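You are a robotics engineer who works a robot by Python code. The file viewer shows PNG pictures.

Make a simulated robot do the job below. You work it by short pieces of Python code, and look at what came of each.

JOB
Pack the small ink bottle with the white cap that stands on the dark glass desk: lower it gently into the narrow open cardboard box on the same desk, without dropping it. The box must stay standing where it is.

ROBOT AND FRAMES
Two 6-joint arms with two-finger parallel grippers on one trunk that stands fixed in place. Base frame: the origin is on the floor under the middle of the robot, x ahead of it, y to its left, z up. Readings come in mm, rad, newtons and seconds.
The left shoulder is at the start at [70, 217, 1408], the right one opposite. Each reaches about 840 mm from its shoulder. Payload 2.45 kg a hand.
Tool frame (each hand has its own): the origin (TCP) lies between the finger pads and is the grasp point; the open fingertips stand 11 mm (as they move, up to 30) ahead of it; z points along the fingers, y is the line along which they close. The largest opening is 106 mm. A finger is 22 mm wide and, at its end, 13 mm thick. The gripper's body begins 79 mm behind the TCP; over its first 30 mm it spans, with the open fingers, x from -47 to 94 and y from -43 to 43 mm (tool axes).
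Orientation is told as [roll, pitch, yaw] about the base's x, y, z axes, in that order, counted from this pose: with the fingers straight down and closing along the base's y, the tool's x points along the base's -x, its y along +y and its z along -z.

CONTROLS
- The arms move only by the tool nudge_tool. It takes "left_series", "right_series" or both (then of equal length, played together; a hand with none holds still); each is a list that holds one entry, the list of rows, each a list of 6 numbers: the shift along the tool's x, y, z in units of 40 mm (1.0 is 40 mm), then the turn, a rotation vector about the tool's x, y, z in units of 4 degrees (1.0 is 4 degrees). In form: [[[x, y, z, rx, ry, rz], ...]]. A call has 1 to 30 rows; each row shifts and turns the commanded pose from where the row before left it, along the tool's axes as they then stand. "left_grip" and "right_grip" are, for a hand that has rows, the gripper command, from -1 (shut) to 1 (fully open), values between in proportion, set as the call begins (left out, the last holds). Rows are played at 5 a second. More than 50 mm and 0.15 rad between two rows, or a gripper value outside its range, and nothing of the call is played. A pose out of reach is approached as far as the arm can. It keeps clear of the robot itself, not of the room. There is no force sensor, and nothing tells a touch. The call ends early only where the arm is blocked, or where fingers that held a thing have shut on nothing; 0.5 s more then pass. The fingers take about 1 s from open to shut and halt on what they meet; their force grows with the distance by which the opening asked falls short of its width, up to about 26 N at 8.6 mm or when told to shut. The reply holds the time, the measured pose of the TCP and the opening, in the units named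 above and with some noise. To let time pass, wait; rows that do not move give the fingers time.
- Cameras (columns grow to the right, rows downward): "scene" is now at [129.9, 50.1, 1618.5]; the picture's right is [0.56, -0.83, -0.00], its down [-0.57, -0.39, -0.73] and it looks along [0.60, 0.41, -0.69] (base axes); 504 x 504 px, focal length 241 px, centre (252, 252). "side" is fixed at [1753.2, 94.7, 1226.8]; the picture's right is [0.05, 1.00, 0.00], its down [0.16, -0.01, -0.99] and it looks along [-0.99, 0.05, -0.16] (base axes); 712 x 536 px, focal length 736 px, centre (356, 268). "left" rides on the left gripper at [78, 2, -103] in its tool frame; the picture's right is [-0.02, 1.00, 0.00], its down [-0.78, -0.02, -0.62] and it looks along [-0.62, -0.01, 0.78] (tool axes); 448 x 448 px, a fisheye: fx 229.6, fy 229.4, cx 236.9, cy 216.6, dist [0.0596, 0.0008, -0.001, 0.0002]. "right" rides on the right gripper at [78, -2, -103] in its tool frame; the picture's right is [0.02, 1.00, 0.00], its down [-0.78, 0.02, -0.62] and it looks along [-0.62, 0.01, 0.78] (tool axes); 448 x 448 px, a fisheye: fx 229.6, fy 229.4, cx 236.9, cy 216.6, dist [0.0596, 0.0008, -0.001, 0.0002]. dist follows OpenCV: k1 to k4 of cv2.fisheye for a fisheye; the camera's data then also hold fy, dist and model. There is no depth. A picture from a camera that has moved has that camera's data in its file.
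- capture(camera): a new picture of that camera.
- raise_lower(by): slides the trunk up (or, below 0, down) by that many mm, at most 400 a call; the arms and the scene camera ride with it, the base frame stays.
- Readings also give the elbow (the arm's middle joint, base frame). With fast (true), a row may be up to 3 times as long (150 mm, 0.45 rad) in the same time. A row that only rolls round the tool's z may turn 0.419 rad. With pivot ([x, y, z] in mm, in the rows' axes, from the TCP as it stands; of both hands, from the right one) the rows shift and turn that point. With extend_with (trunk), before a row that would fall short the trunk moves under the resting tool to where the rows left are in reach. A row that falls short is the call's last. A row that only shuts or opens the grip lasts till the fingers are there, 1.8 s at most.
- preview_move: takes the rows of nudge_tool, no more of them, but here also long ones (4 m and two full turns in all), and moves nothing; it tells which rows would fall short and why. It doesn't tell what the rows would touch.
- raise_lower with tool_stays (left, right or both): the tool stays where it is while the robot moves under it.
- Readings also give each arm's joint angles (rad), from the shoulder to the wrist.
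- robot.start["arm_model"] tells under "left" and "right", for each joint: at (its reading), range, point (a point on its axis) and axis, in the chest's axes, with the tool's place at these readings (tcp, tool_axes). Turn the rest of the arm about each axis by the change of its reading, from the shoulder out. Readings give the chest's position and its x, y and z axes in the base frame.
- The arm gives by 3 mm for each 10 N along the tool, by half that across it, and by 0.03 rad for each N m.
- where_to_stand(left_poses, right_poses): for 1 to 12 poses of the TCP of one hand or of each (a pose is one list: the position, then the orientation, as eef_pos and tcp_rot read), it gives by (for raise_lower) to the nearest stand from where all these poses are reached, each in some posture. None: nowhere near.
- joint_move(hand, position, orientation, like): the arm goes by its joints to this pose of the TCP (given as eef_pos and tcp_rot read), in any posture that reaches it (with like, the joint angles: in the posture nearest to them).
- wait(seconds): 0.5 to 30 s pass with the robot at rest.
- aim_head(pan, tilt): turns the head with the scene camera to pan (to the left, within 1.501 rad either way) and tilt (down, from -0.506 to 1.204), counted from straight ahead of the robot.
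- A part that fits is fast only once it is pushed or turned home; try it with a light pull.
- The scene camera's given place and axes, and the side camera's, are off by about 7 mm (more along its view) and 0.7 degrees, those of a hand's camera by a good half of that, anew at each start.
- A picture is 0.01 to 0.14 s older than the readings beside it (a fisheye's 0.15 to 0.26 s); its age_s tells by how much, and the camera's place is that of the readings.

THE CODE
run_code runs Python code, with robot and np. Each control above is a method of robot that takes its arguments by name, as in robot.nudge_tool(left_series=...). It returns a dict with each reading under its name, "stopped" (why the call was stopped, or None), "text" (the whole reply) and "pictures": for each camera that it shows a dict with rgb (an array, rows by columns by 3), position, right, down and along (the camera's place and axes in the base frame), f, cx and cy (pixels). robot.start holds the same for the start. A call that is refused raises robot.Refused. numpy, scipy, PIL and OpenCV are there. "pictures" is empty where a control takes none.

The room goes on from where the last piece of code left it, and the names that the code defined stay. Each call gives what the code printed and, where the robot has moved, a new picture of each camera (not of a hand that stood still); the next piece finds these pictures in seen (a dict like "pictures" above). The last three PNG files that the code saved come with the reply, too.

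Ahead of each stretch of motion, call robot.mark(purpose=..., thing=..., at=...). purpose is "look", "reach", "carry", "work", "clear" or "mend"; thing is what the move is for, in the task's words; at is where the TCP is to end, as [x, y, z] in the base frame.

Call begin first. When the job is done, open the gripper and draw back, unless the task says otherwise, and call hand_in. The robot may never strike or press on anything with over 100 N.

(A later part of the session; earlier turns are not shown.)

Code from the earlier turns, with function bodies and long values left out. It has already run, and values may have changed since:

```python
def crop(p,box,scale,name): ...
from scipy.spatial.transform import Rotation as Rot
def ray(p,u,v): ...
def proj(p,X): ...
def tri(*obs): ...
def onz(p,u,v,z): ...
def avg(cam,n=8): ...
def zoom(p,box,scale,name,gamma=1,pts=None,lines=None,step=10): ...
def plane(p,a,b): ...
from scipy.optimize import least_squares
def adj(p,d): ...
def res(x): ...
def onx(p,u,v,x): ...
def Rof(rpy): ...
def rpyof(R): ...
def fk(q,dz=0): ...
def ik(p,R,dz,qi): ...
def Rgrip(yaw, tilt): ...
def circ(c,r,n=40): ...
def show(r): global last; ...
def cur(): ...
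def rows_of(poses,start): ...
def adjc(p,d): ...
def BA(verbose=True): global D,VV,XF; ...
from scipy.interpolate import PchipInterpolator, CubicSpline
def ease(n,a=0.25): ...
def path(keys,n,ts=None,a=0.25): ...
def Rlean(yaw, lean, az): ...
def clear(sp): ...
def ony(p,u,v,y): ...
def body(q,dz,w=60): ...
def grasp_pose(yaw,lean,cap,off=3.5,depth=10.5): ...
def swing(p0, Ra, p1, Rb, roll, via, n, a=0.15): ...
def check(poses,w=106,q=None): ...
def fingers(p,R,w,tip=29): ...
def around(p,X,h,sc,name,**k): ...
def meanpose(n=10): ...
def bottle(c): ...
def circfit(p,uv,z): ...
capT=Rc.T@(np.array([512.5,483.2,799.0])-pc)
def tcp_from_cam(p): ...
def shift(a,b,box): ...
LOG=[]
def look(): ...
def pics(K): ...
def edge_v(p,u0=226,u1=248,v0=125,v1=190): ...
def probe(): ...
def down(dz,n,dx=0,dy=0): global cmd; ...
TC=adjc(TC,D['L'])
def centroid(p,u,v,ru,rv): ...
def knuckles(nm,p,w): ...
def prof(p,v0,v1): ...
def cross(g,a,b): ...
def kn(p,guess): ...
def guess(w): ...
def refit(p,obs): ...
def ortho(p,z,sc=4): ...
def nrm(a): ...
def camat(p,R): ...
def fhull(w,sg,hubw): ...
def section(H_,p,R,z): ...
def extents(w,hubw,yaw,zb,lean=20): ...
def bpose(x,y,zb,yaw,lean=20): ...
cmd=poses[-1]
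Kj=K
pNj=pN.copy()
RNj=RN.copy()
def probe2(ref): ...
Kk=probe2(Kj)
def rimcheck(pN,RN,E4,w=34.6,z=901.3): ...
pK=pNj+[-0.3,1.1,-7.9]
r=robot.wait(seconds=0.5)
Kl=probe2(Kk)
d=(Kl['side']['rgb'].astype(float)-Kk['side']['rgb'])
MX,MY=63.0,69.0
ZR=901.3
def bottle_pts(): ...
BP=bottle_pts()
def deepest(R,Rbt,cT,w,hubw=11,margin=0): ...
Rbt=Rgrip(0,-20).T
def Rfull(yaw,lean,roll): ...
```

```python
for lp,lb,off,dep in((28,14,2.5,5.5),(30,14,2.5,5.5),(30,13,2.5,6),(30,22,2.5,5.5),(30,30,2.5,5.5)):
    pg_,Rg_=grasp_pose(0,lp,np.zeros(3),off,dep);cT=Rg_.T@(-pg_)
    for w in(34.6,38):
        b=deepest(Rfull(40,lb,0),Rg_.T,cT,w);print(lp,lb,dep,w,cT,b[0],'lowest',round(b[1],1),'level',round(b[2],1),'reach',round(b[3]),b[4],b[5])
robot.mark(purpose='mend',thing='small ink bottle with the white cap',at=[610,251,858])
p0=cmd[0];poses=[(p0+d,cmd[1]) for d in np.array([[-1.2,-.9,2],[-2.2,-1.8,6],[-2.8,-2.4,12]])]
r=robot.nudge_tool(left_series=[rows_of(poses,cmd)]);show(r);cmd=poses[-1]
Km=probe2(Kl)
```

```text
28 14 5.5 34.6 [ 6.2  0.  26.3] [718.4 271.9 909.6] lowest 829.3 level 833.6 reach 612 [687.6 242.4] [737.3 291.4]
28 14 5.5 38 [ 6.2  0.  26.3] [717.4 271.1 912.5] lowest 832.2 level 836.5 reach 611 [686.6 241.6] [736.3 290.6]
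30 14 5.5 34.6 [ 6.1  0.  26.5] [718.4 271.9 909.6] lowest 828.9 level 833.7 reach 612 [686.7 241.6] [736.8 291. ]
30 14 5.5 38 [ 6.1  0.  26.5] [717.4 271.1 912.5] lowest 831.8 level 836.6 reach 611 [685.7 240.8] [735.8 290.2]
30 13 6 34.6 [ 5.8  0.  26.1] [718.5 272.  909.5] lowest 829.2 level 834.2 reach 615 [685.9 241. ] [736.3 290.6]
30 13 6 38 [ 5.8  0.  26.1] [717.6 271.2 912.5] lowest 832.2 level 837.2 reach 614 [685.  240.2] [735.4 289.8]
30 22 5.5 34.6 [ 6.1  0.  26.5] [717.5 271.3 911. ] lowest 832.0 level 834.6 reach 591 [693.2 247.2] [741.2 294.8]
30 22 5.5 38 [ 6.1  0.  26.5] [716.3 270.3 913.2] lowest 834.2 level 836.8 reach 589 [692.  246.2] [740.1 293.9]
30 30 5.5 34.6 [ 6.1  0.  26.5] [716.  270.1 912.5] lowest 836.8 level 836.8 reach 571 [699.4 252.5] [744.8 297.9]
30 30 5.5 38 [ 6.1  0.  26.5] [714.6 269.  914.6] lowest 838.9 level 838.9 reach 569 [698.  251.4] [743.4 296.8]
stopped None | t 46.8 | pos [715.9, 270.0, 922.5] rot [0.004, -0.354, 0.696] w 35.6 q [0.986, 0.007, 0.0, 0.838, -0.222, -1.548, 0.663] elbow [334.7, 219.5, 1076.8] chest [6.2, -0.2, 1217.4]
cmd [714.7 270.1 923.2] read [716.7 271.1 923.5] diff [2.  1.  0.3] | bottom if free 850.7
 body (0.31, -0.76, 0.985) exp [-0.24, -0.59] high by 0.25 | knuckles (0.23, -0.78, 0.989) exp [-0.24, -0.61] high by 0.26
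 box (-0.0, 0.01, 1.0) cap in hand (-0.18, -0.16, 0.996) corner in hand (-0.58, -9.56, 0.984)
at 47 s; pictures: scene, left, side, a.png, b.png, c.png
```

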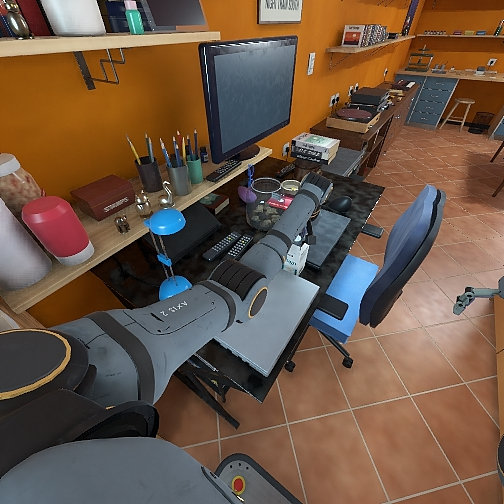

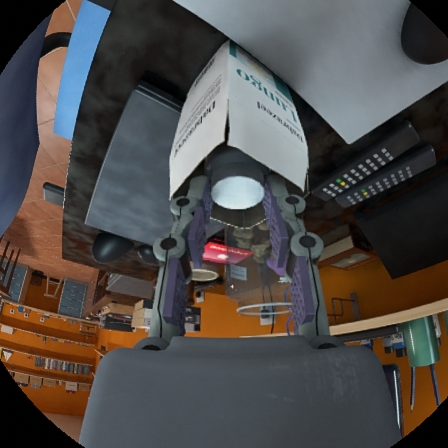

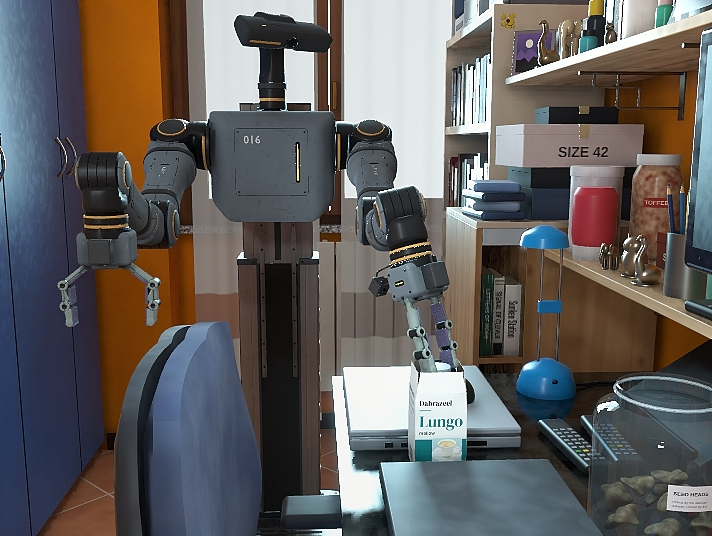

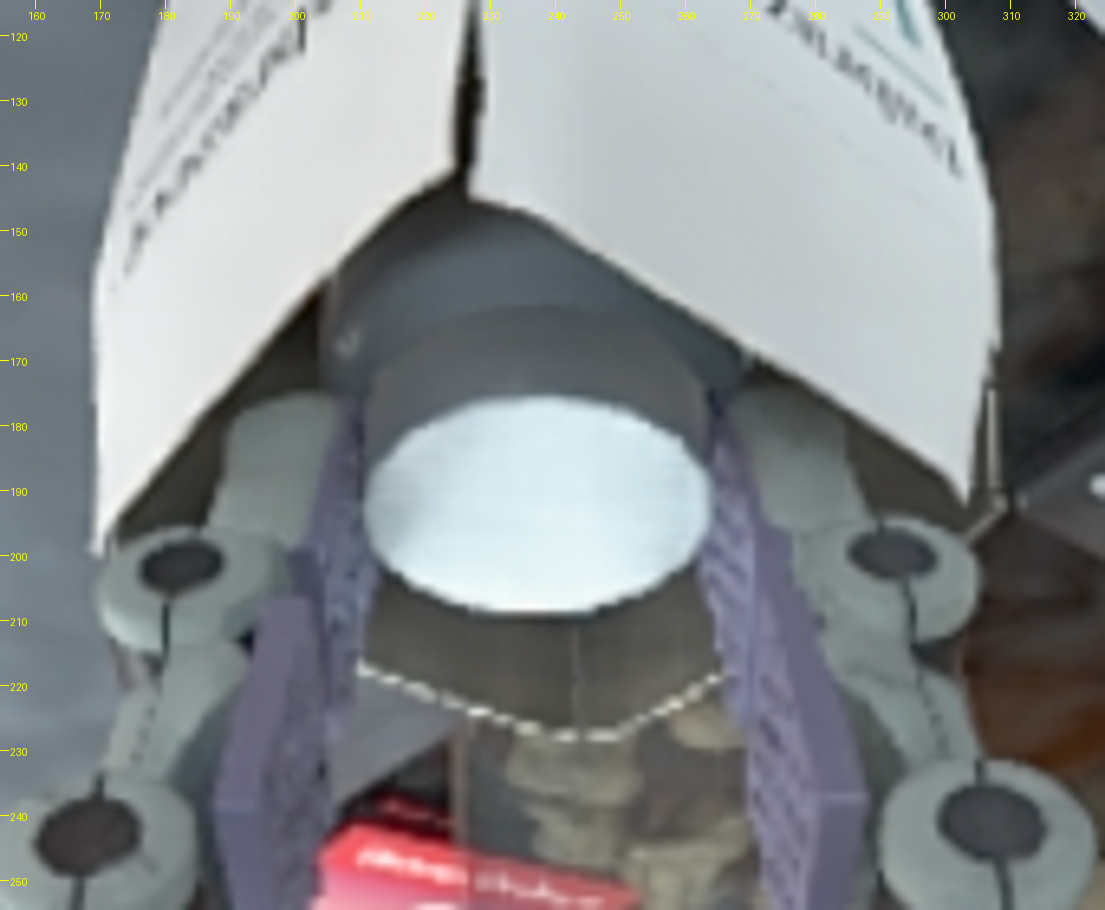

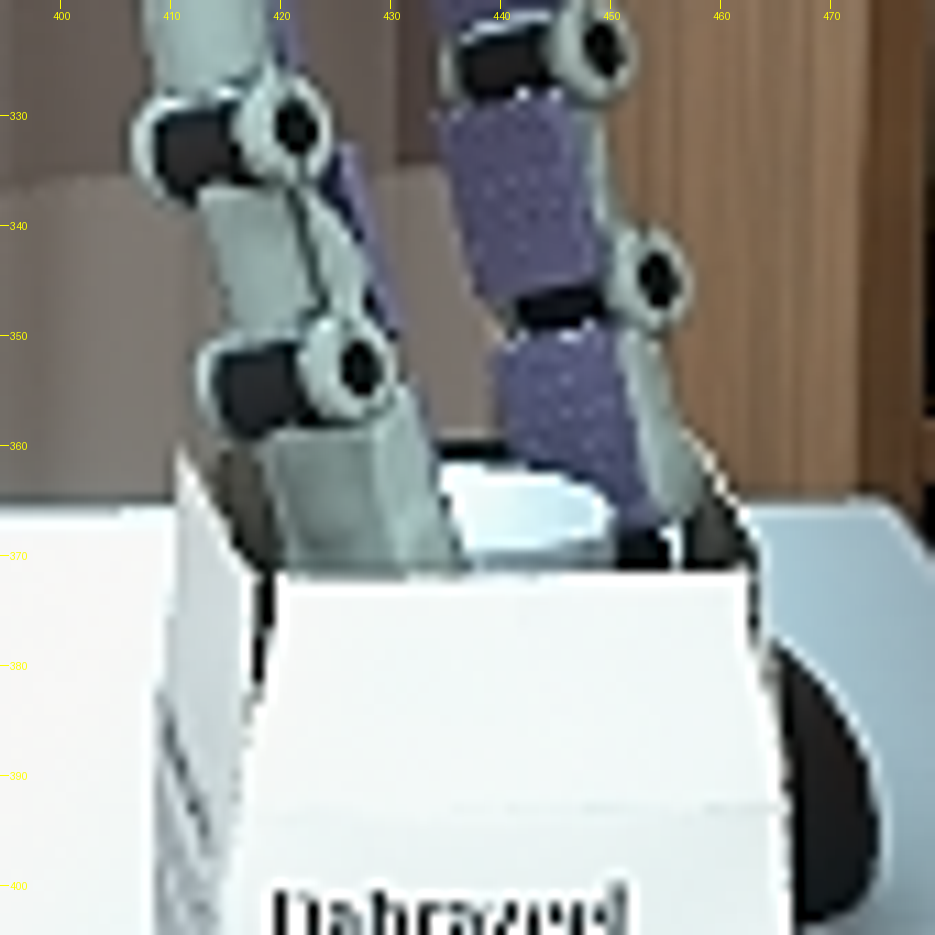

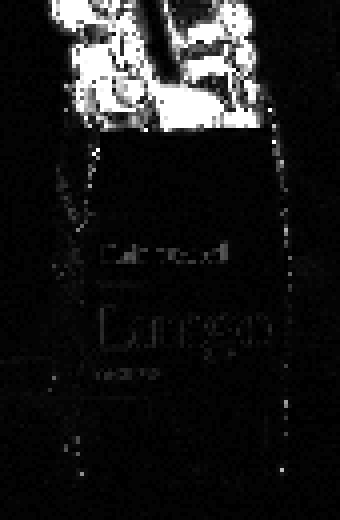

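```python
c0=cmd[0]+cmd[1]@capT-[0,0,49.8];print(c0)
K_=np.array([c0,[718.5,273,890],[716,271,912],[700,257,926],[670,232,924],[640,206,895],[630,198,835],[630,198,788.]])
dd=np.linalg.norm(np.diff(K_,axis=0),axis=1);f=PchipInterpolator(np.r_[0,np.cumsum(dd)]/dd.sum(),K_)
poses=[bpose(*f(t),40) for t in ease(19,.28)];check(poses,36)
print([f(t).round(0).tolist() for t in ease(19,.28)])
rows=rows_of(poses,cmd);pv=robot.preview_move(left_series=[rows])['text'];print(pv)
assert pv.startswith('every')
robot.mark(purpose='mend',thing='small ink bottle with the white cap',at=[float(round(v)) for v in poses[-1][0]])
r=robot.nudge_tool(left_series=[rows+[[0.]*6]]);show(r);cmd=poses[-1];print(cmd[0])
M1={c:avg(c) for c in('left','side')}
pc,Rc=cur();cb=pc+Rc@capT
print('box',shift(Km['side'],M1['side'],(417,398,464,458)))
around(adjc(M1['side'],D['S']),cb+[0,0,-15],36,14,'b.png',gamma=1.8)
zoom(M1['left'],(170,95,310,225),7,'a.png',1)
```

```text
[719.3 274.  851.8]
ikerr 0.0 q [0.57, -0.18, 0.0, 1.34, -0.39, -1.65, 0.69] {'head': 203, 'rods': 244, 'base': 315, 'shelf': 301, 'figs': 326, 'dark': 346, 'jar': 193, 'box': -12, 'cab': 177}
[[719.0, 274.0, 854.0], [719.0, 274.0, 860.0], [719.0, 274.0, 869.0], [719.0, 273.0, 883.0], [718.0, 272.0, 901.0], [712.0, 268.0, 918.0], [697.0, 255.0, 926.0], [681.0, 241.0, 925.0], [666.0, 228.0, 923.0], [651.0, 216.0, 912.0], [641.0, 206.0, 896.0], [635.0, 202.0, 879.0], [632.0, 199.0, 858.0], [630.0, 198.0, 836.0], [630.0, 198.0, 819.0], [630.0, 198.0, 806.0], [630.0, 198.0, 796.0], [630.0, 198.0, 790.0], [630.0, 198.0, 788.0]]
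every row is in reach
stopped None | t 51.8 | pos [626.3, 193.4, 859.6] rot [0.004, -0.346, 0.701] w 35.6 q [0.569, -0.178, 0.0, 1.339, -0.394, -1.649, 0.696] elbow [251.5, 162.7, 985.3] chest [4.3, -0.6, 1217.2]
[625.4 194.1 859.4]
box (0.0, 0.0, 1.0)
at 52 s; pictures: scene, left, side, b.png, a.png
```

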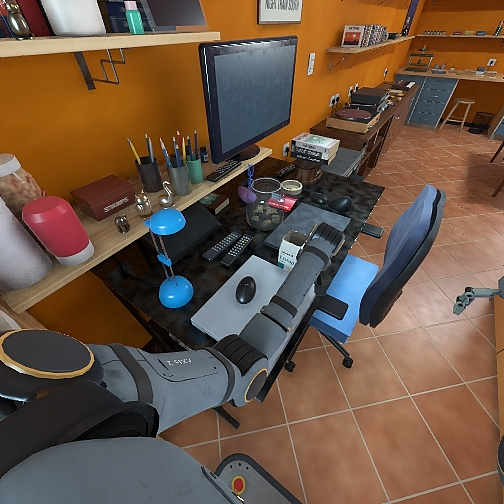

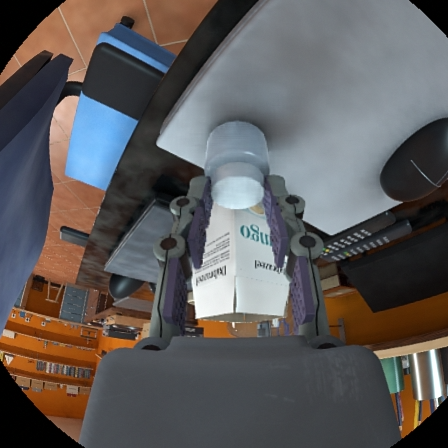

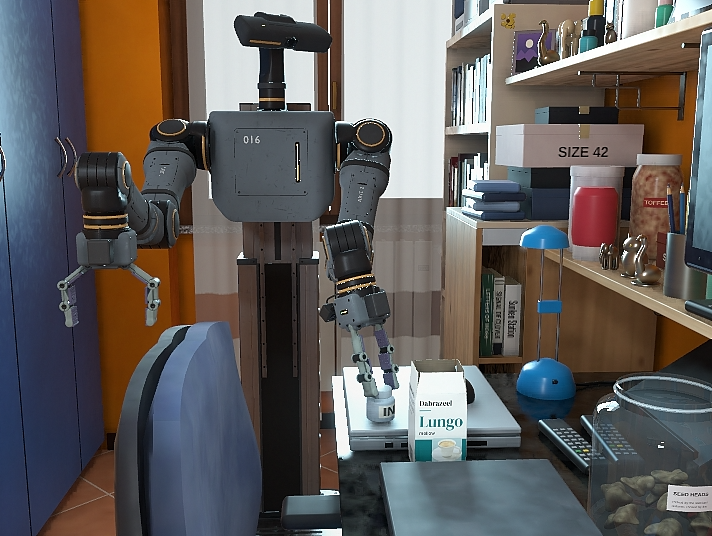

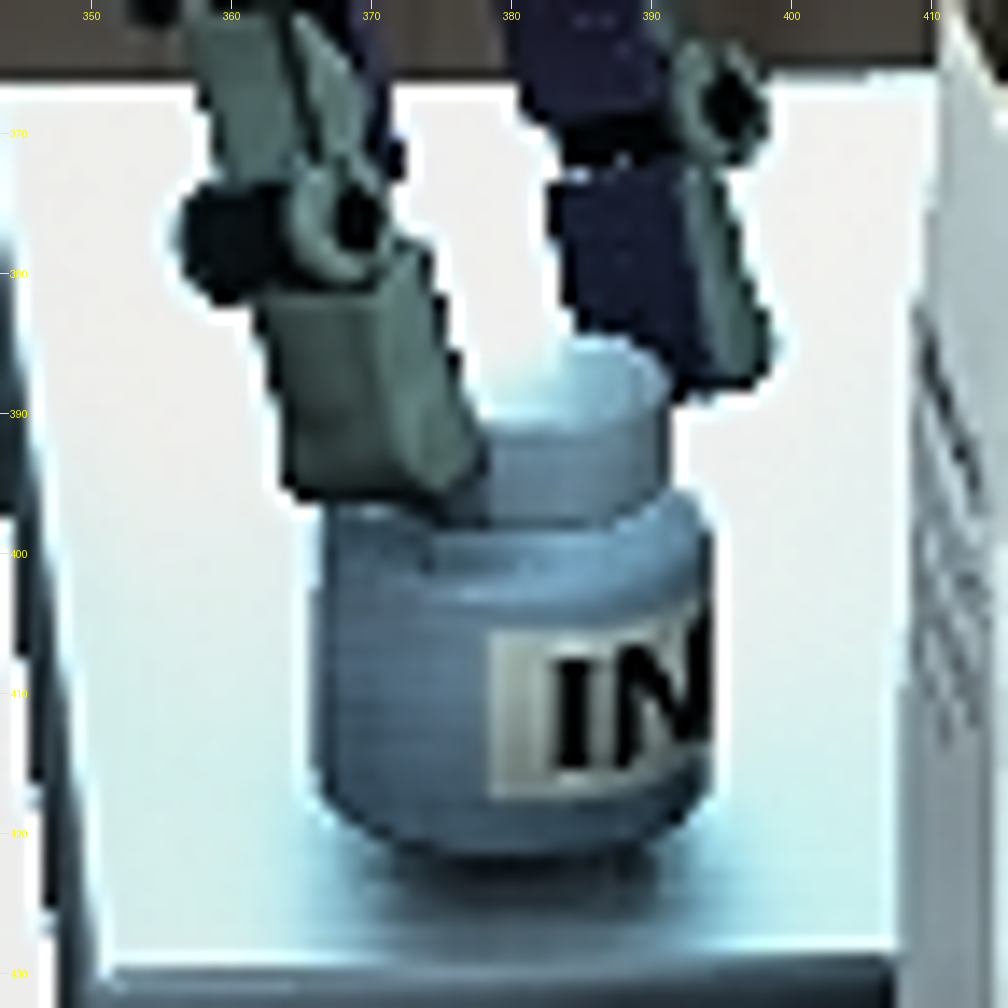

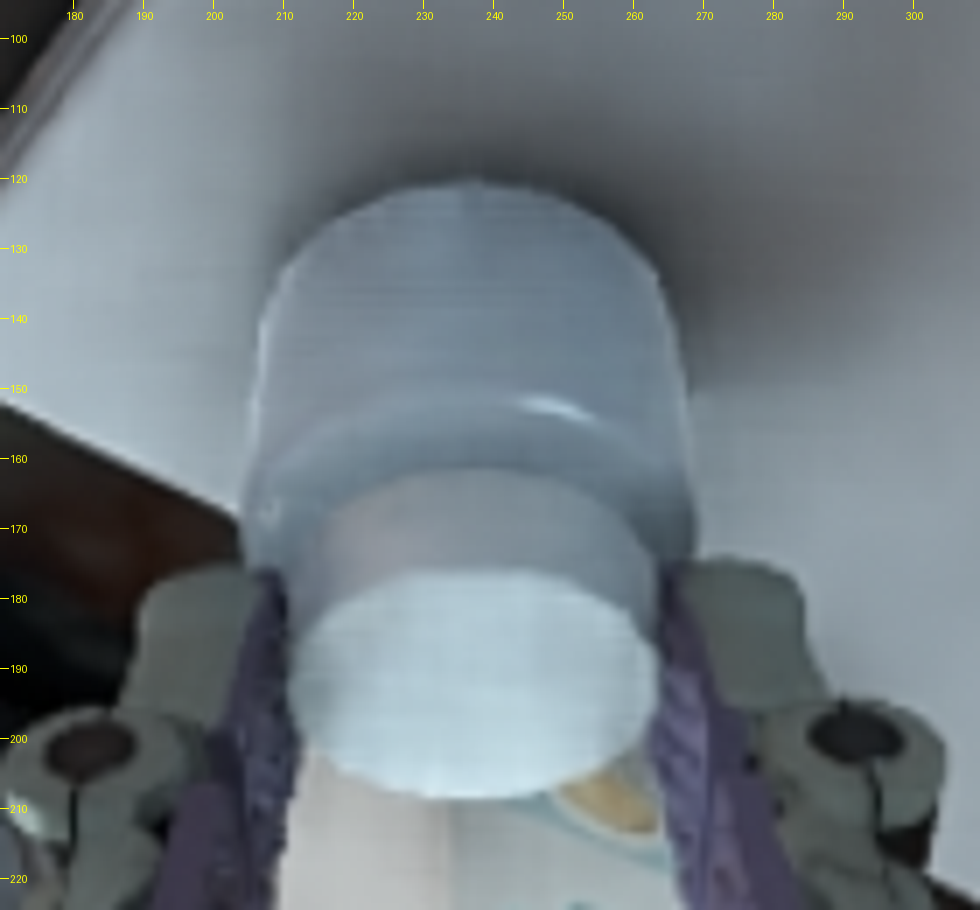

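```python
robot.mark(purpose='mend',thing='small ink bottle with the white cap',at=[625,194,856])
p0=cmd[0];poses=[(p0+[0,0,-d],cmd[1]) for d in(1.8,3.2,3.2)]
r=robot.nudge_tool(left_series=[rows_of(poses,cmd)]);show(r);cmd=poses[-1]
M2={c:avg(c) for c in('left','side')}
r=robot.nudge_tool(left_series=[[[0.]*6]*2],left_grip=37.7/53-1);show(r)
M3={c:avg(c) for c in('left','side')}
for a,b in((M1,M2),(M2,M3)):
    print('bottle side',shift(a['side'],b['side'],(372,398,396,420)),'hand side',shift(a['side'],b['side'],(336,290,386,325)),'cap in hand',shift(a['left'],b['left'],(220,145,256,212)))
knuckles('shut',M2['left'],35.6);knuckles('open',M3['left'],38)
zoom(M2['left'],(170,110,310,225),7,'a.png',.9);zoom(M3['left'],(170,110,310,225),7,'b.png',.9)
around(adjc(M3['side'],D['S']),cb+[0,0,-15],36,14,'c.png',gamma=1.2)
```

```text
stopped None | t 52.7 | pos [625.7, 193.0, 857.1] rot [0.004, -0.346, 0.701] w 35.6 q [0.569, -0.18, 0.0, 1.33, -0.396, -1.641, 0.7] elbow [251.9, 162.7, 988.5] chest [4.3, -0.5, 1217.2]
stopped None | t 53.3 | pos [625.6, 192.5, 858.2] rot [0.004, -0.346, 0.701] w 37.7 q [0.571, -0.178, 0.0, 1.326, -0.393, -1.639, 0.702] elbow [252.6, 163.4, 987.2] chest [4.2, -0.6, 1217.2]
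bottle side (-0.37, 1.83, 0.978) hand side (-0.14, 1.96, 0.955) cap in hand (-0.19, 0.0, 0.999)
bottle side (0.44, 0.66, 0.97) hand side (0.43, 0.3, 0.939) cap in hand (0.05, -1.06, 0.994)
shut 35.6 [(-12.22, 12.45, 60.27), (-13.04, 13.25, 61.89)]
open 38 [(-11.97, 12.18, 62.15), (-12.78, 12.95, 63.74)]
at 53 s; pictures: scene, left, side, a.png, b.png, c.png
```

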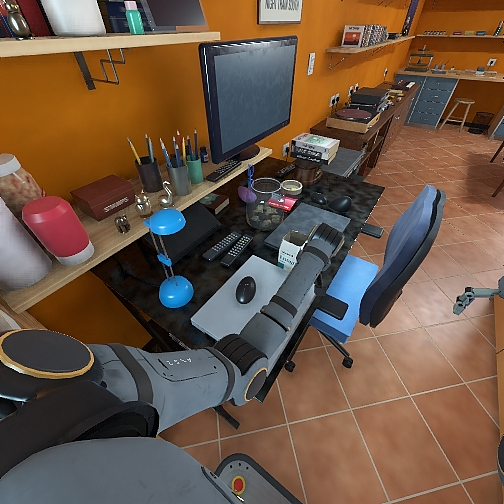

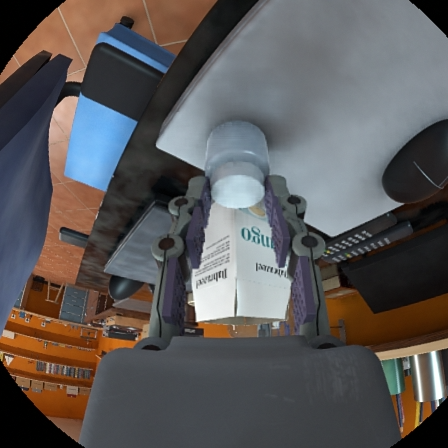

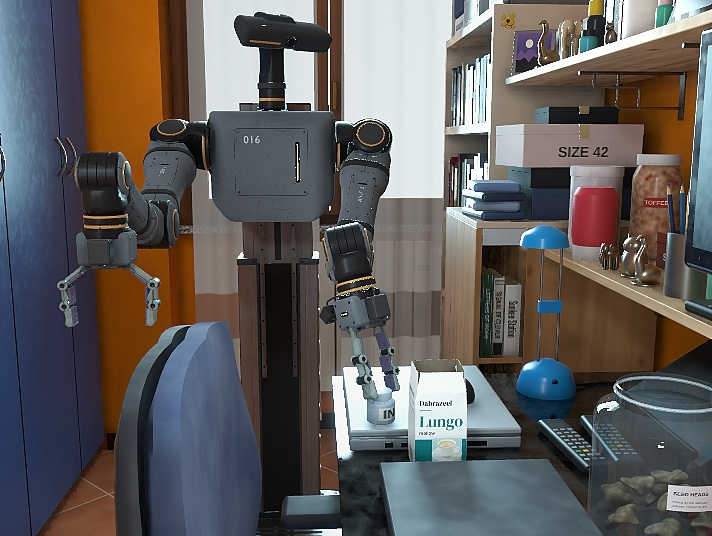

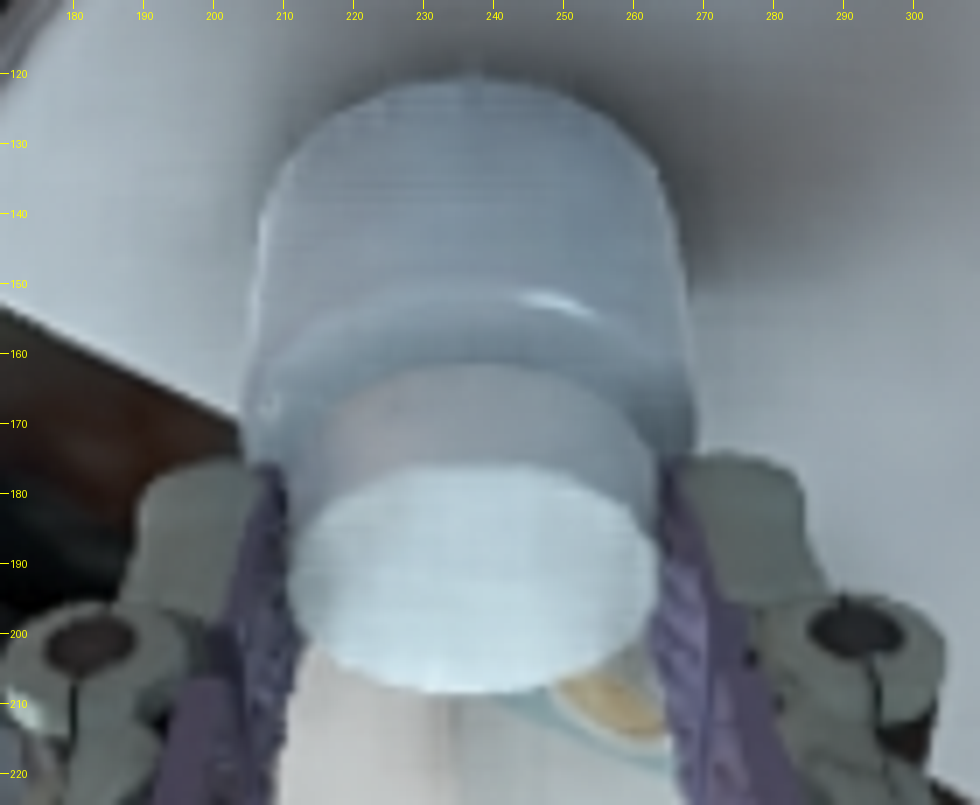

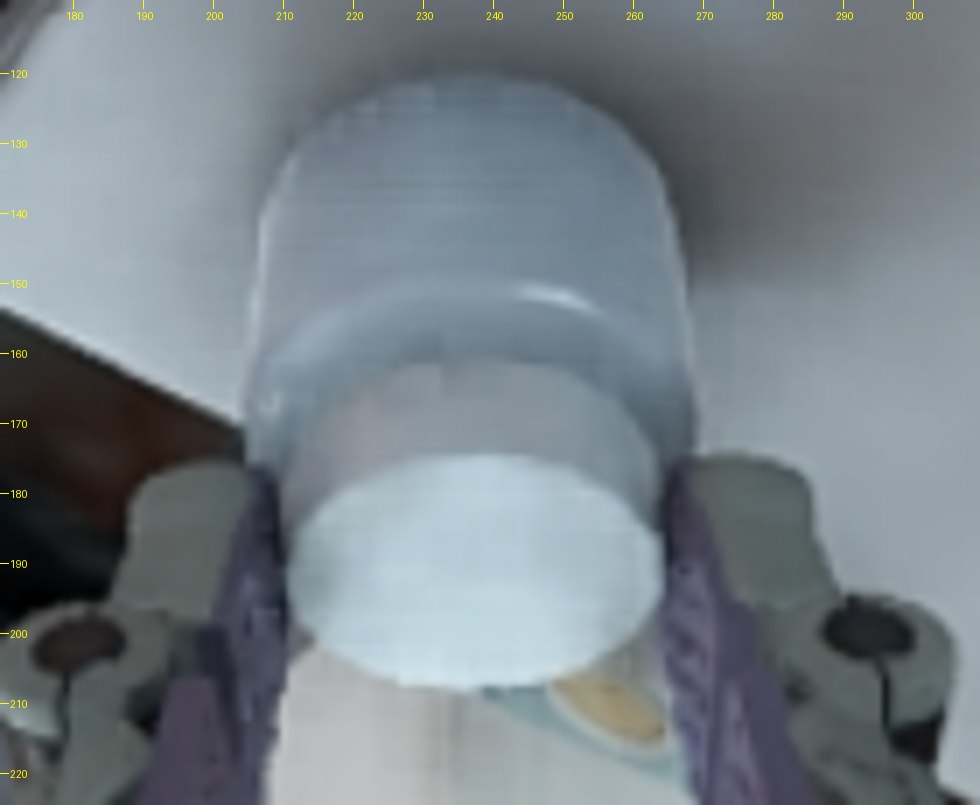

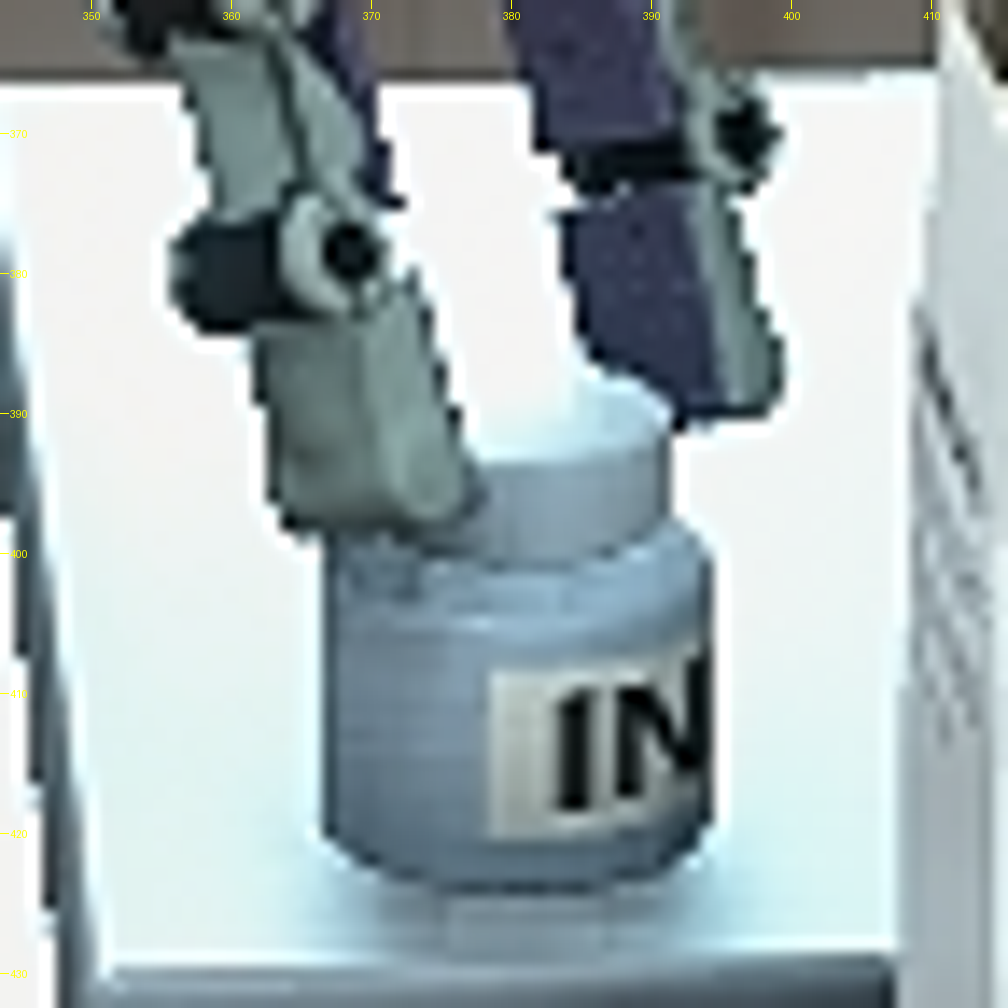

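```python
def cap_rel(M,p,R,scr,near_v,far_v,uc,side_front,side_u,w1):
    Sx=adjc(M['side'],D['S']);off=(np.array(scr)-proj(Sx,[p+R@[-12.5,sg*w1/2,.5] for sg in(-1,1)])).mean(0)
    Lx=camat(p,R)
    def f(c):
        a=proj(Lx,circ(c,17.3,180));b=proj(Sx,circ(c,17.3,180))+off
        return [a[:,1].min()-near_v,a[:,1].max()-far_v,(a[:,0].min()+a[:,0].max())/2-uc,2*(b[:,1].max()-side_front),2*((b[:,0].min()+b[:,0].max())/2-side_u)]
    o=least_squares(f,p+R@capT);print('side off',off,'res',o.fun,'cap',o.x,'in tool',R.T@(o.x-p),'corner rel cap',p+R@[11,0,30]-o.x);return o.x
pM=np.array([625.6,193,856.6]);RM=Rof([0.004,-0.346,0.701])
capL=cap_rel(M3,pM,RM,[(368.7,378.3),(396.7,369.8)],174.6,208.0,237,393.3,380.3,63)
LM=camat(pM,RM);print('pad corner in tool',onx(TC,208.5,176,11),onx(TC,265.5,174.7,11))
Sx=adjc(M3['side'],D['S']);print(proj(Sx,[pM+RM@[x,y,30] for x,y in((11,-26),(-11,-26),(-11,26))]))
```

```text
side off [-0.1 -1.3] res [ 0.4 -0.6 -0.  -0.1  0. ] cap [630.2 197.1 833. ] in tool [ 2.3  0.1 24.3] corner rel cap [-4.8 -4.1 -8.3]
pad corner in tool [ 11.  -18.5  32.1] [11.  19.2 32.1]
[[366.  398.8]
 [375.2 397.6]
 [398.1 389.9]]
at 53 s; pictures: none, as the robot has not moved
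```

```python
pg,Rg=grasp_pose(40,28,capL,off=2.0,depth=5.3);pg=pg+(cmd[0]-pM);print(pg)
p0=cmd[0];poses=[(p0+(pg-p0)*t,Rgrip(40,-20-8*t)) for t in(.2,.55,.85,1,1)]
robot.mark(purpose='mend',thing='small ink bottle with the white cap',at=[float(round(v)) for v in pg])
r=robot.nudge_tool(left_series=[rows_of(poses,cmd)]);show(r);cmd=poses[-1]
M4={c:avg(c) for c in('left','side')}
print('bottle side',shift(M3['side'],M4['side'],(372,401,396,423)));knuckles('open',M4['left'],38)
zoom(M4['left'],(170,105,310,225),7,'a.png',.9)
zoom(M4['side'],(350,358,412,430),15,'b.png',gamma=1.2)
```

```text
[625.1 194.1 859. ]
stopped None | t 54.4 | pos [626.1, 193.1, 859.5] rot [0.003, -0.461, 0.693] w 37.7 q [0.499, -0.227, 0.0, 1.401, -0.518, -1.55, 0.686] elbow [235.4, 151.7, 976.1] chest [4.0, -0.6, 1217.2]
bottle side (-0.01, -0.01, 0.998)
open 38 [(-12.7, 12.76, 63.46), (-13.42, 13.55, 64.97)]
at 54 s; pictures: scene, left, side, a.png, b.png
```

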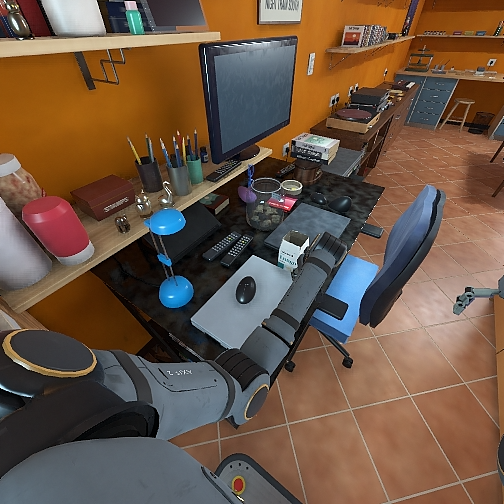

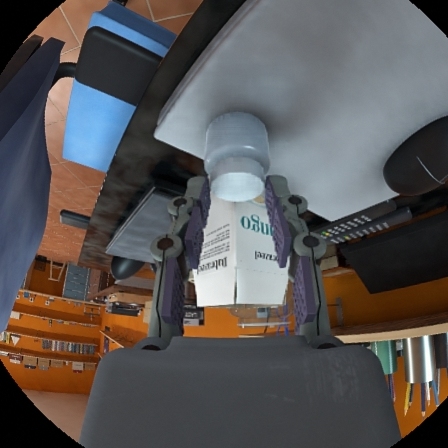

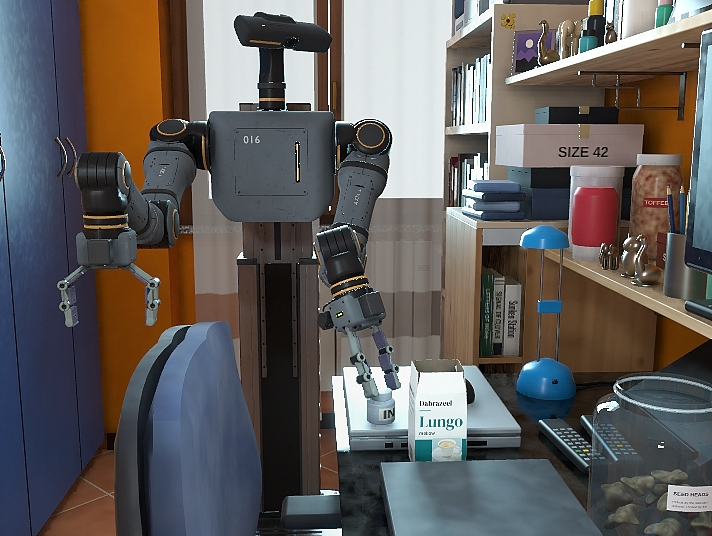

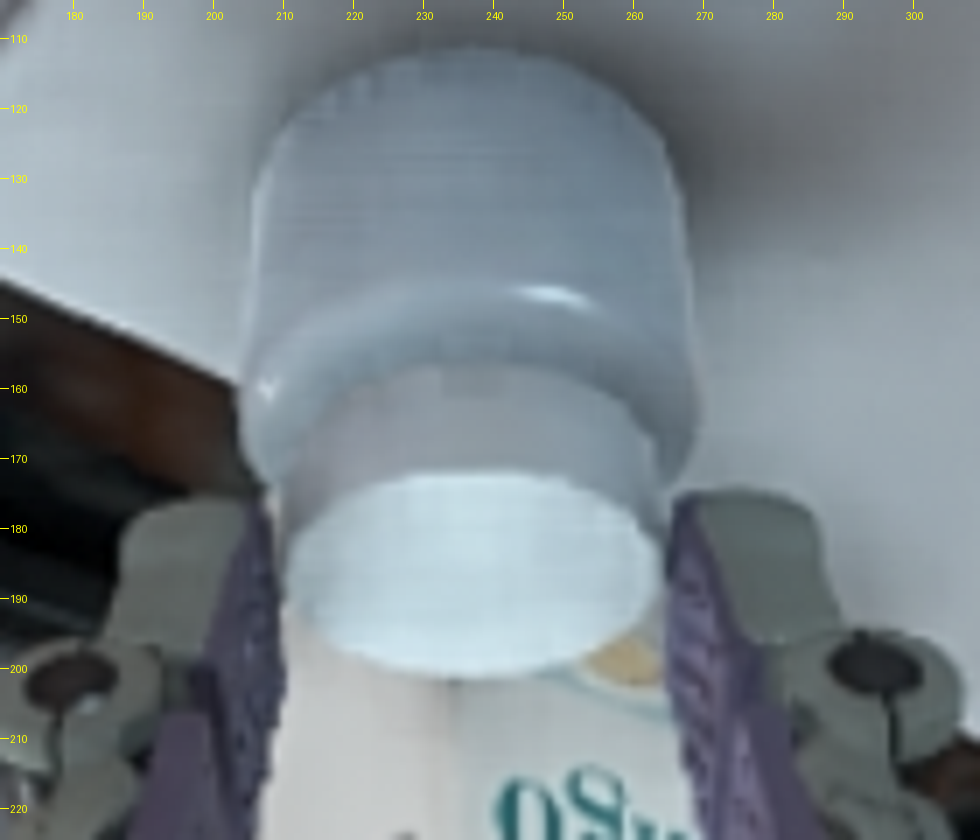

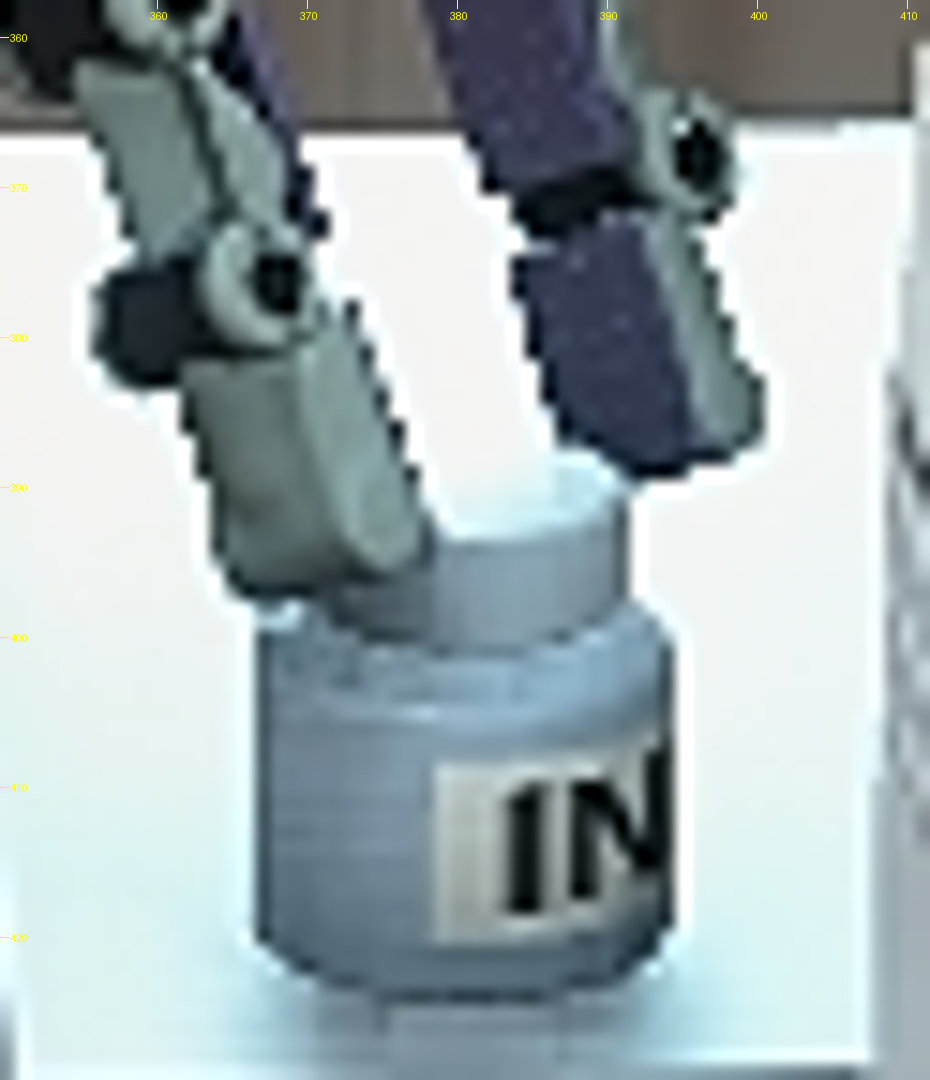

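```python
t,Rr=tcp_from_cam(M4['left']);print(t,rpyof(Rr).round(3).tolist(),rpyof(fk(np.array(last['left_joint angles']),-190)[1]).round(3).tolist())
for pit in(-0.465,-0.485):
    pM4=np.array([626,193.1,859.5]);RM4=Rof([0.003,pit,0.693])
    cap_rel(M4,pM4,RM4,[(368,376.4),(396,367.9)],171.7,201.5,237,393.3,380.3,63.4)
```

```text
[627.6 194.4 858.6] [0.005, -0.462, 0.694] [0.002, -0.465, 0.694]
side off [-0.7 -0.6] res [ 0.7 -0.8  0.1 -0.1 -0.1] cap [631.1 197.7 834.4] in tool [ 5.2  0.2 25.5] corner rel cap [-2.3 -2.2 -6.6]
side off [-0.6 -0.5] res [ 1.  -1.3  0.  -0.2 -0.1] cap [631.1 197.7 834.7] in tool [ 5.5  0.2 25.1] corner rel cap [-1.9 -1.8 -6.9]
at 54 s; pictures: none, as the robot has not moved
```

```python
robot.mark(purpose='mend',thing='small ink bottle with the white cap',at=[625,194,864])
r=robot.nudge_tool(left_series=[[[0.]*6]*2],left_grip=-1);show(r)
M5={c:avg(c) for c in('left','side')}
print('bottle side',shift(M4['side'],M5['side'],(372,401,396,423)),'in hand',shift(M4['left'],M5['left'],(220,140,256,205)));knuckles('shut',M5['left'],35.6)
p0=cmd[0];poses=[(p0+[0,0,d],cmd[1]) for d in(2,5,5)]
r=robot.nudge_tool(left_series=[rows_of(poses,cmd)]);show(r);cmd=poses[-1]
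M6={c:avg(c) for c in('left','side')}
print('bottle side',shift(M5['side'],M6['side'],(372,401,396,421)),'in hand',shift(M5['left'],M6['left'],(220,140,256,190)));knuckles('shut',M6['left'],35.6)
zoom(M6['left'],(170,105,310,225),7,'a.png',.9)
zoom(M6['side'],(350,358,412,430),15,'b.png',gamma=1.2)
```

```text
stopped None | t 55.4 | pos [625.9, 193.1, 859.4] rot [0.004, -0.466, 0.695] w 35.5 q [0.497, -0.229, 0.0, 1.403, -0.524, -1.548, 0.688] elbow [233.5, 150.4, 978.4] chest [4.0, -0.7, 1217.2]
bottle side (-0.07, -0.04, 0.988) in hand (0.11, -0.37, 0.996)
shut 35.6 [(-12.14, 12.42, 60.16), (-12.98, 13.25, 61.84)]
stopped None | t 56.2 | pos [626.8, 193.6, 860.6] rot [0.008, -0.463, 0.694] w 35.5 q [0.501, -0.229, 0.0, 1.403, -0.522, -1.553, 0.686] elbow [233.5, 147.4, 975.4] chest [4.3, -0.5, 1217.2]
bottle side (0.43, -0.66, 0.962) in hand (-0.01, -0.01, 1.0)
shut 35.6 [(-12.14, 12.43, 60.17), (-12.97, 13.25, 61.82)]
at 56 s; pictures: scene, side, a.png, b.png
```

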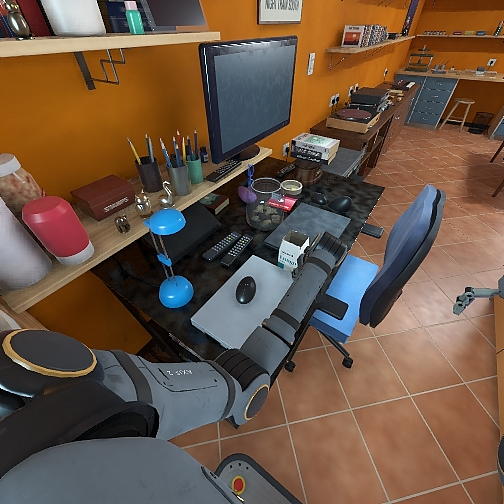

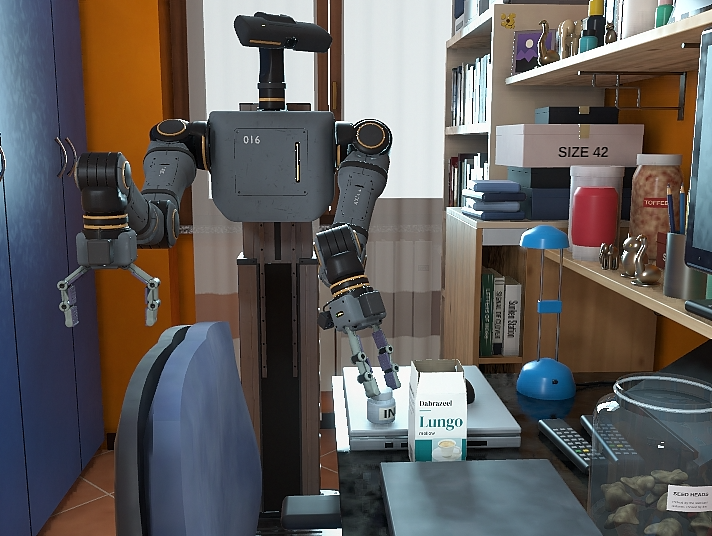

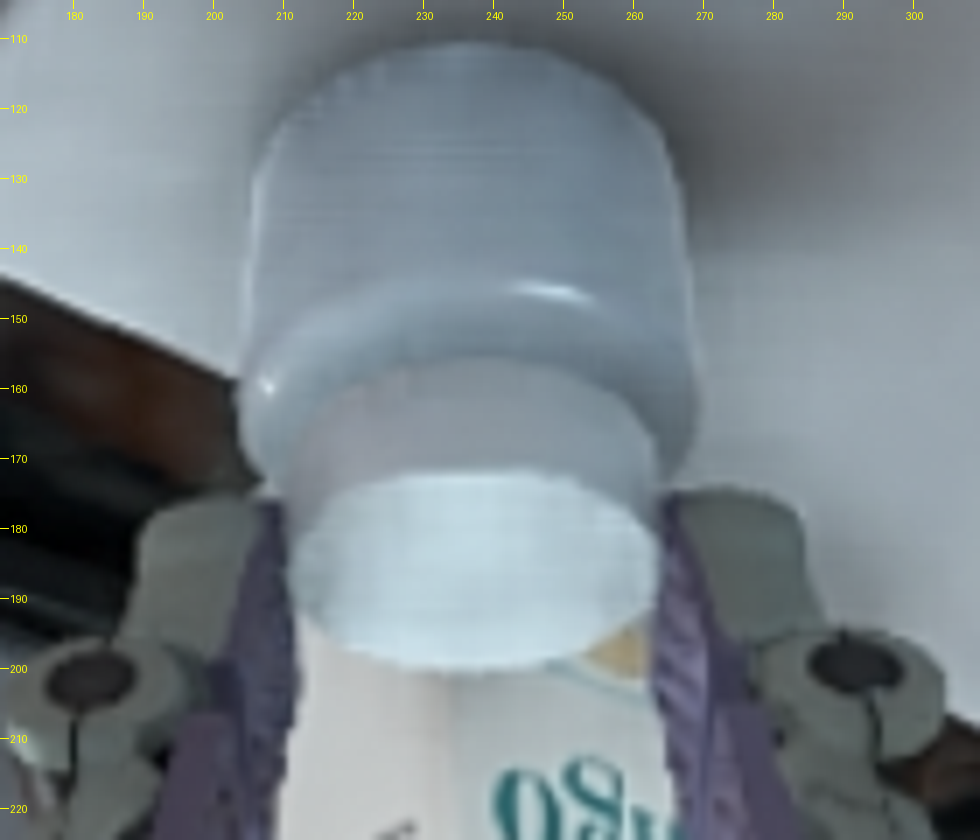

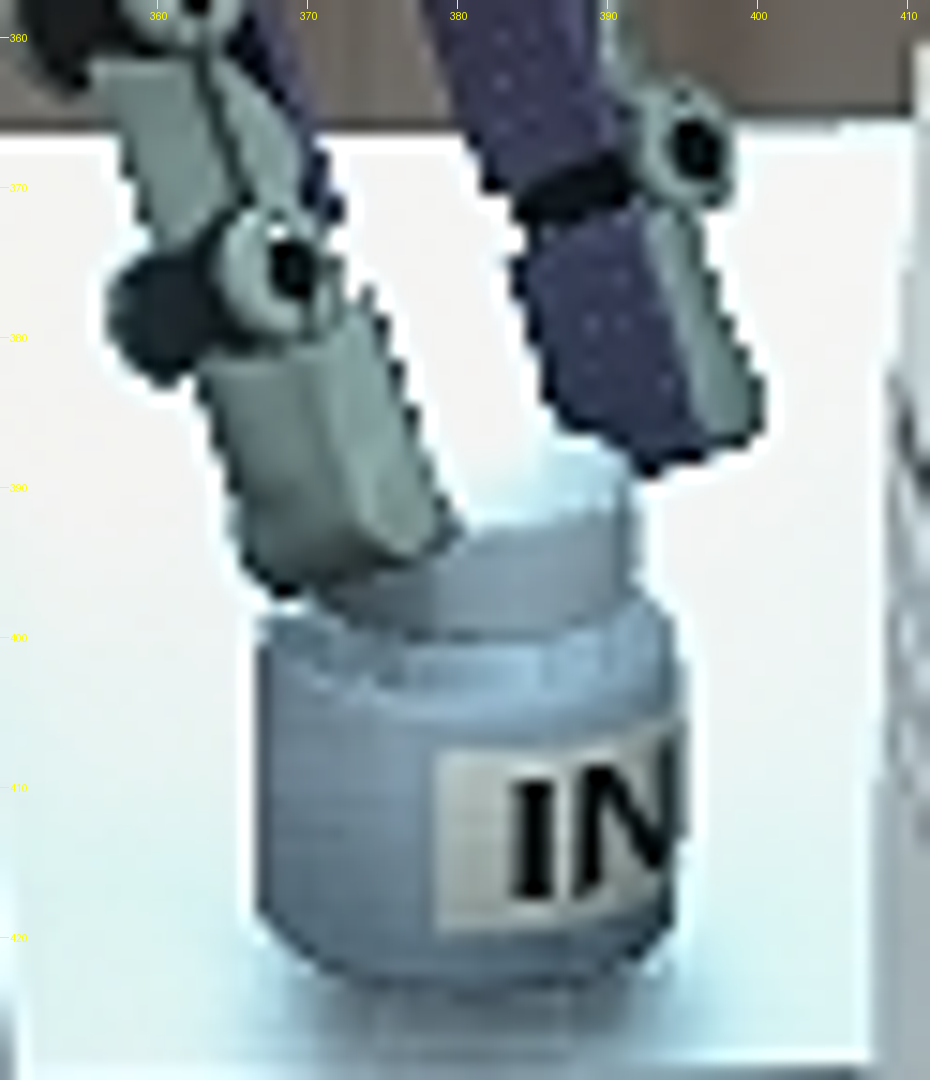

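```python
print(last['text'])
print(robot.preview_move(left_series=[[[0.]*6]])['text'])
```

```text
clock: 56.2
left_eef_pos: [626.8, 193.6, 860.6]
left_tcp_rot: [0.008, -0.463, 0.694]
left_gripper_width: 35.5
left_joint angles: [0.501, -0.229, 0.0, 1.403, -0.522, -1.553, 0.686]
left_elbow: [233.5, 147.4, 975.4]
right_eef_pos: [640.4, -216.8, 961.5]
right_tcp_rot: [-0.001, 0.001, -0.001]
right_gripper_width: 105.8
right_joint angles: [0.967, 0.0, 0.0, 1.037, 0.0, -2.002, 0.002]
right_elbow: [331.4, -216.7, 1073.5]
left joints allow a turn about the tool's z of: [3.665, -2.269]
trunk travel left (down, up): [-690.0, 250.0]
chest position: [4.3, -0.5, 1217.2]
chest axes: [[1.0, 0.0, -0.0041], [0.0, 1.0, 0.0002], [0.0041, -0.0002, 1.0]]
head pan, tilt: [0.6, 0.756]
every row is in reach
at 56 s; pictures: scene, side
```

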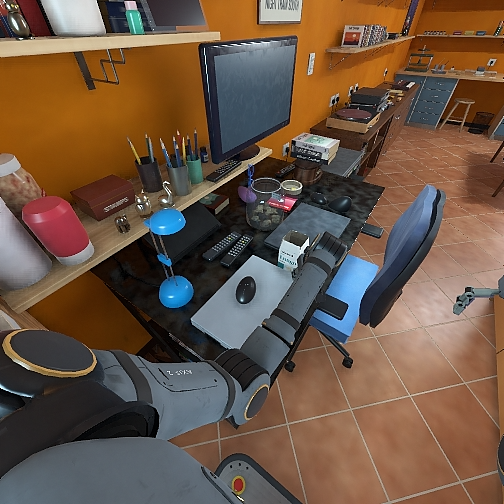

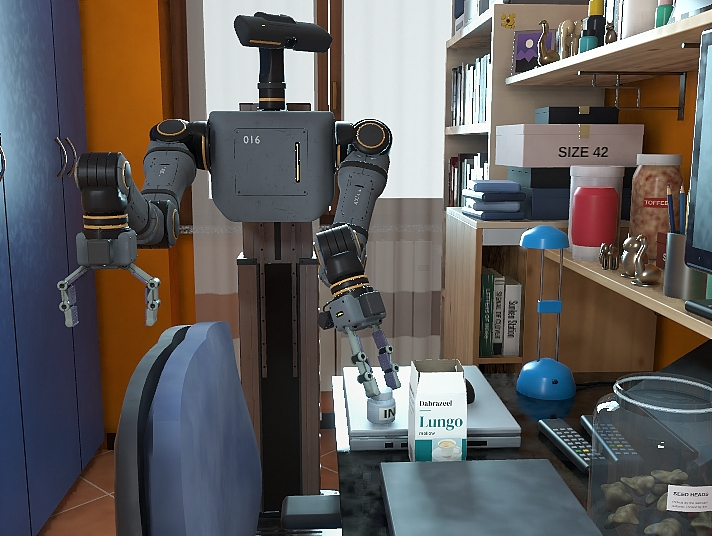

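```python
capT=np.array([5.3,0,25.9]);Rbt=Rgrip(0,-26.6).T
def bworld(p,R): return (BP@Rbt.T+capT)@R.T+p
st=(np.array([626.4,193.6,861.0]),Rgrip(40,-26.7))
c0=st[0]+st[1]@capT-[0,0,49.8];print(c0)
K_=np.array([[*c0,26.7],[632,201,830,23],[640,209,895,20.5],[668,232,927,20],[700,258,931,20],[722,275,922,20]])
dd=np.linalg.norm(np.diff(K_[:,:3],axis=0),axis=1);f=PchipInterpolator(np.r_[0,np.cumsum(dd)]/dd.sum(),K_)
poses=[bpose(*f(t)[:3],40,f(t)[3]) for t in ease(17,.3)];check(poses,36)
print([bworld(*a).min(0).round(0).tolist() for a in poses])
rows=rows_of(poses,st);pv=robot.preview_move(left_series=[rows])['text'];print(pv)
assert pv.startswith('every')
robot.mark(purpose='carry',thing='small ink bottle with the white cap',at=[float(round(v)) for v in poses[-1][0]])
r=robot.nudge_tool(left_series=[rows]);show(r);cmd=poses[-1];print(cmd[0],rpyof(cmd[1]).round(3).tolist())
N1={c:avg(c) for c in('left','side')}
print('box',shift(Km['side'],N1['side'],(417,398,464,458)),'in hand',shift(M6['left'],N1['left'],(220,140,256,190)));knuckles('shut',N1['left'],35.6)
zoom(N1['left'],(160,75,320,225),6.5,'a.png',0.8);zoom(N1['side'],(395,295,480,385),11,'b.png',1.0)
```

```text
[631.7 198.  785.7]
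ikerr 0.0 q [1.11, 0.01, 0.0, 0.85, -0.21, -1.68, 0.63] {'head': 200, 'rods': 243, 'base': 317, 'shelf': 297, 'figs': 324, 'dark': 373, 'jar': 196, 'box': 43, 'cab': 177}
[[609.0, 175.0, 788.0], [609.0, 175.0, 793.0], [608.0, 175.0, 802.0], [607.0, 176.0, 815.0], [607.0, 177.0, 832.0], [608.0, 178.0, 851.0], [609.0, 180.0, 871.0], [613.0, 182.0, 889.0], [619.0, 188.0, 905.0], [631.0, 197.0, 919.0], [644.0, 208.0, 926.0], [659.0, 220.0, 928.0], [672.0, 231.0, 929.0], [682.0, 239.0, 927.0], [690.0, 245.0, 923.0], [694.0, 248.0, 921.0], [695.0, 249.0, 920.0]]
every row is in reach
stopped None | t 60.6 | pos [718.1, 271.8, 998.3] rot [0.005, -0.349, 0.694] w 35.5 q [1.093, 0.014, 0.0, 0.88, -0.216, -1.691, 0.628] elbow [348.2, 220.4, 1109.9] chest [4.8, -0.1, 1217.2]
[719.  272.5 998. ] [0.0, -0.349, 0.698]
box (0.0, -0.0, 1.0) in hand (1.54, -0.28, 0.913)
shut 35.6 [(-12.2, 12.44, 60.24), (-13.03, 13.23, 61.86)]
at 61 s; pictures: scene, left, side, a.png, b.png
```

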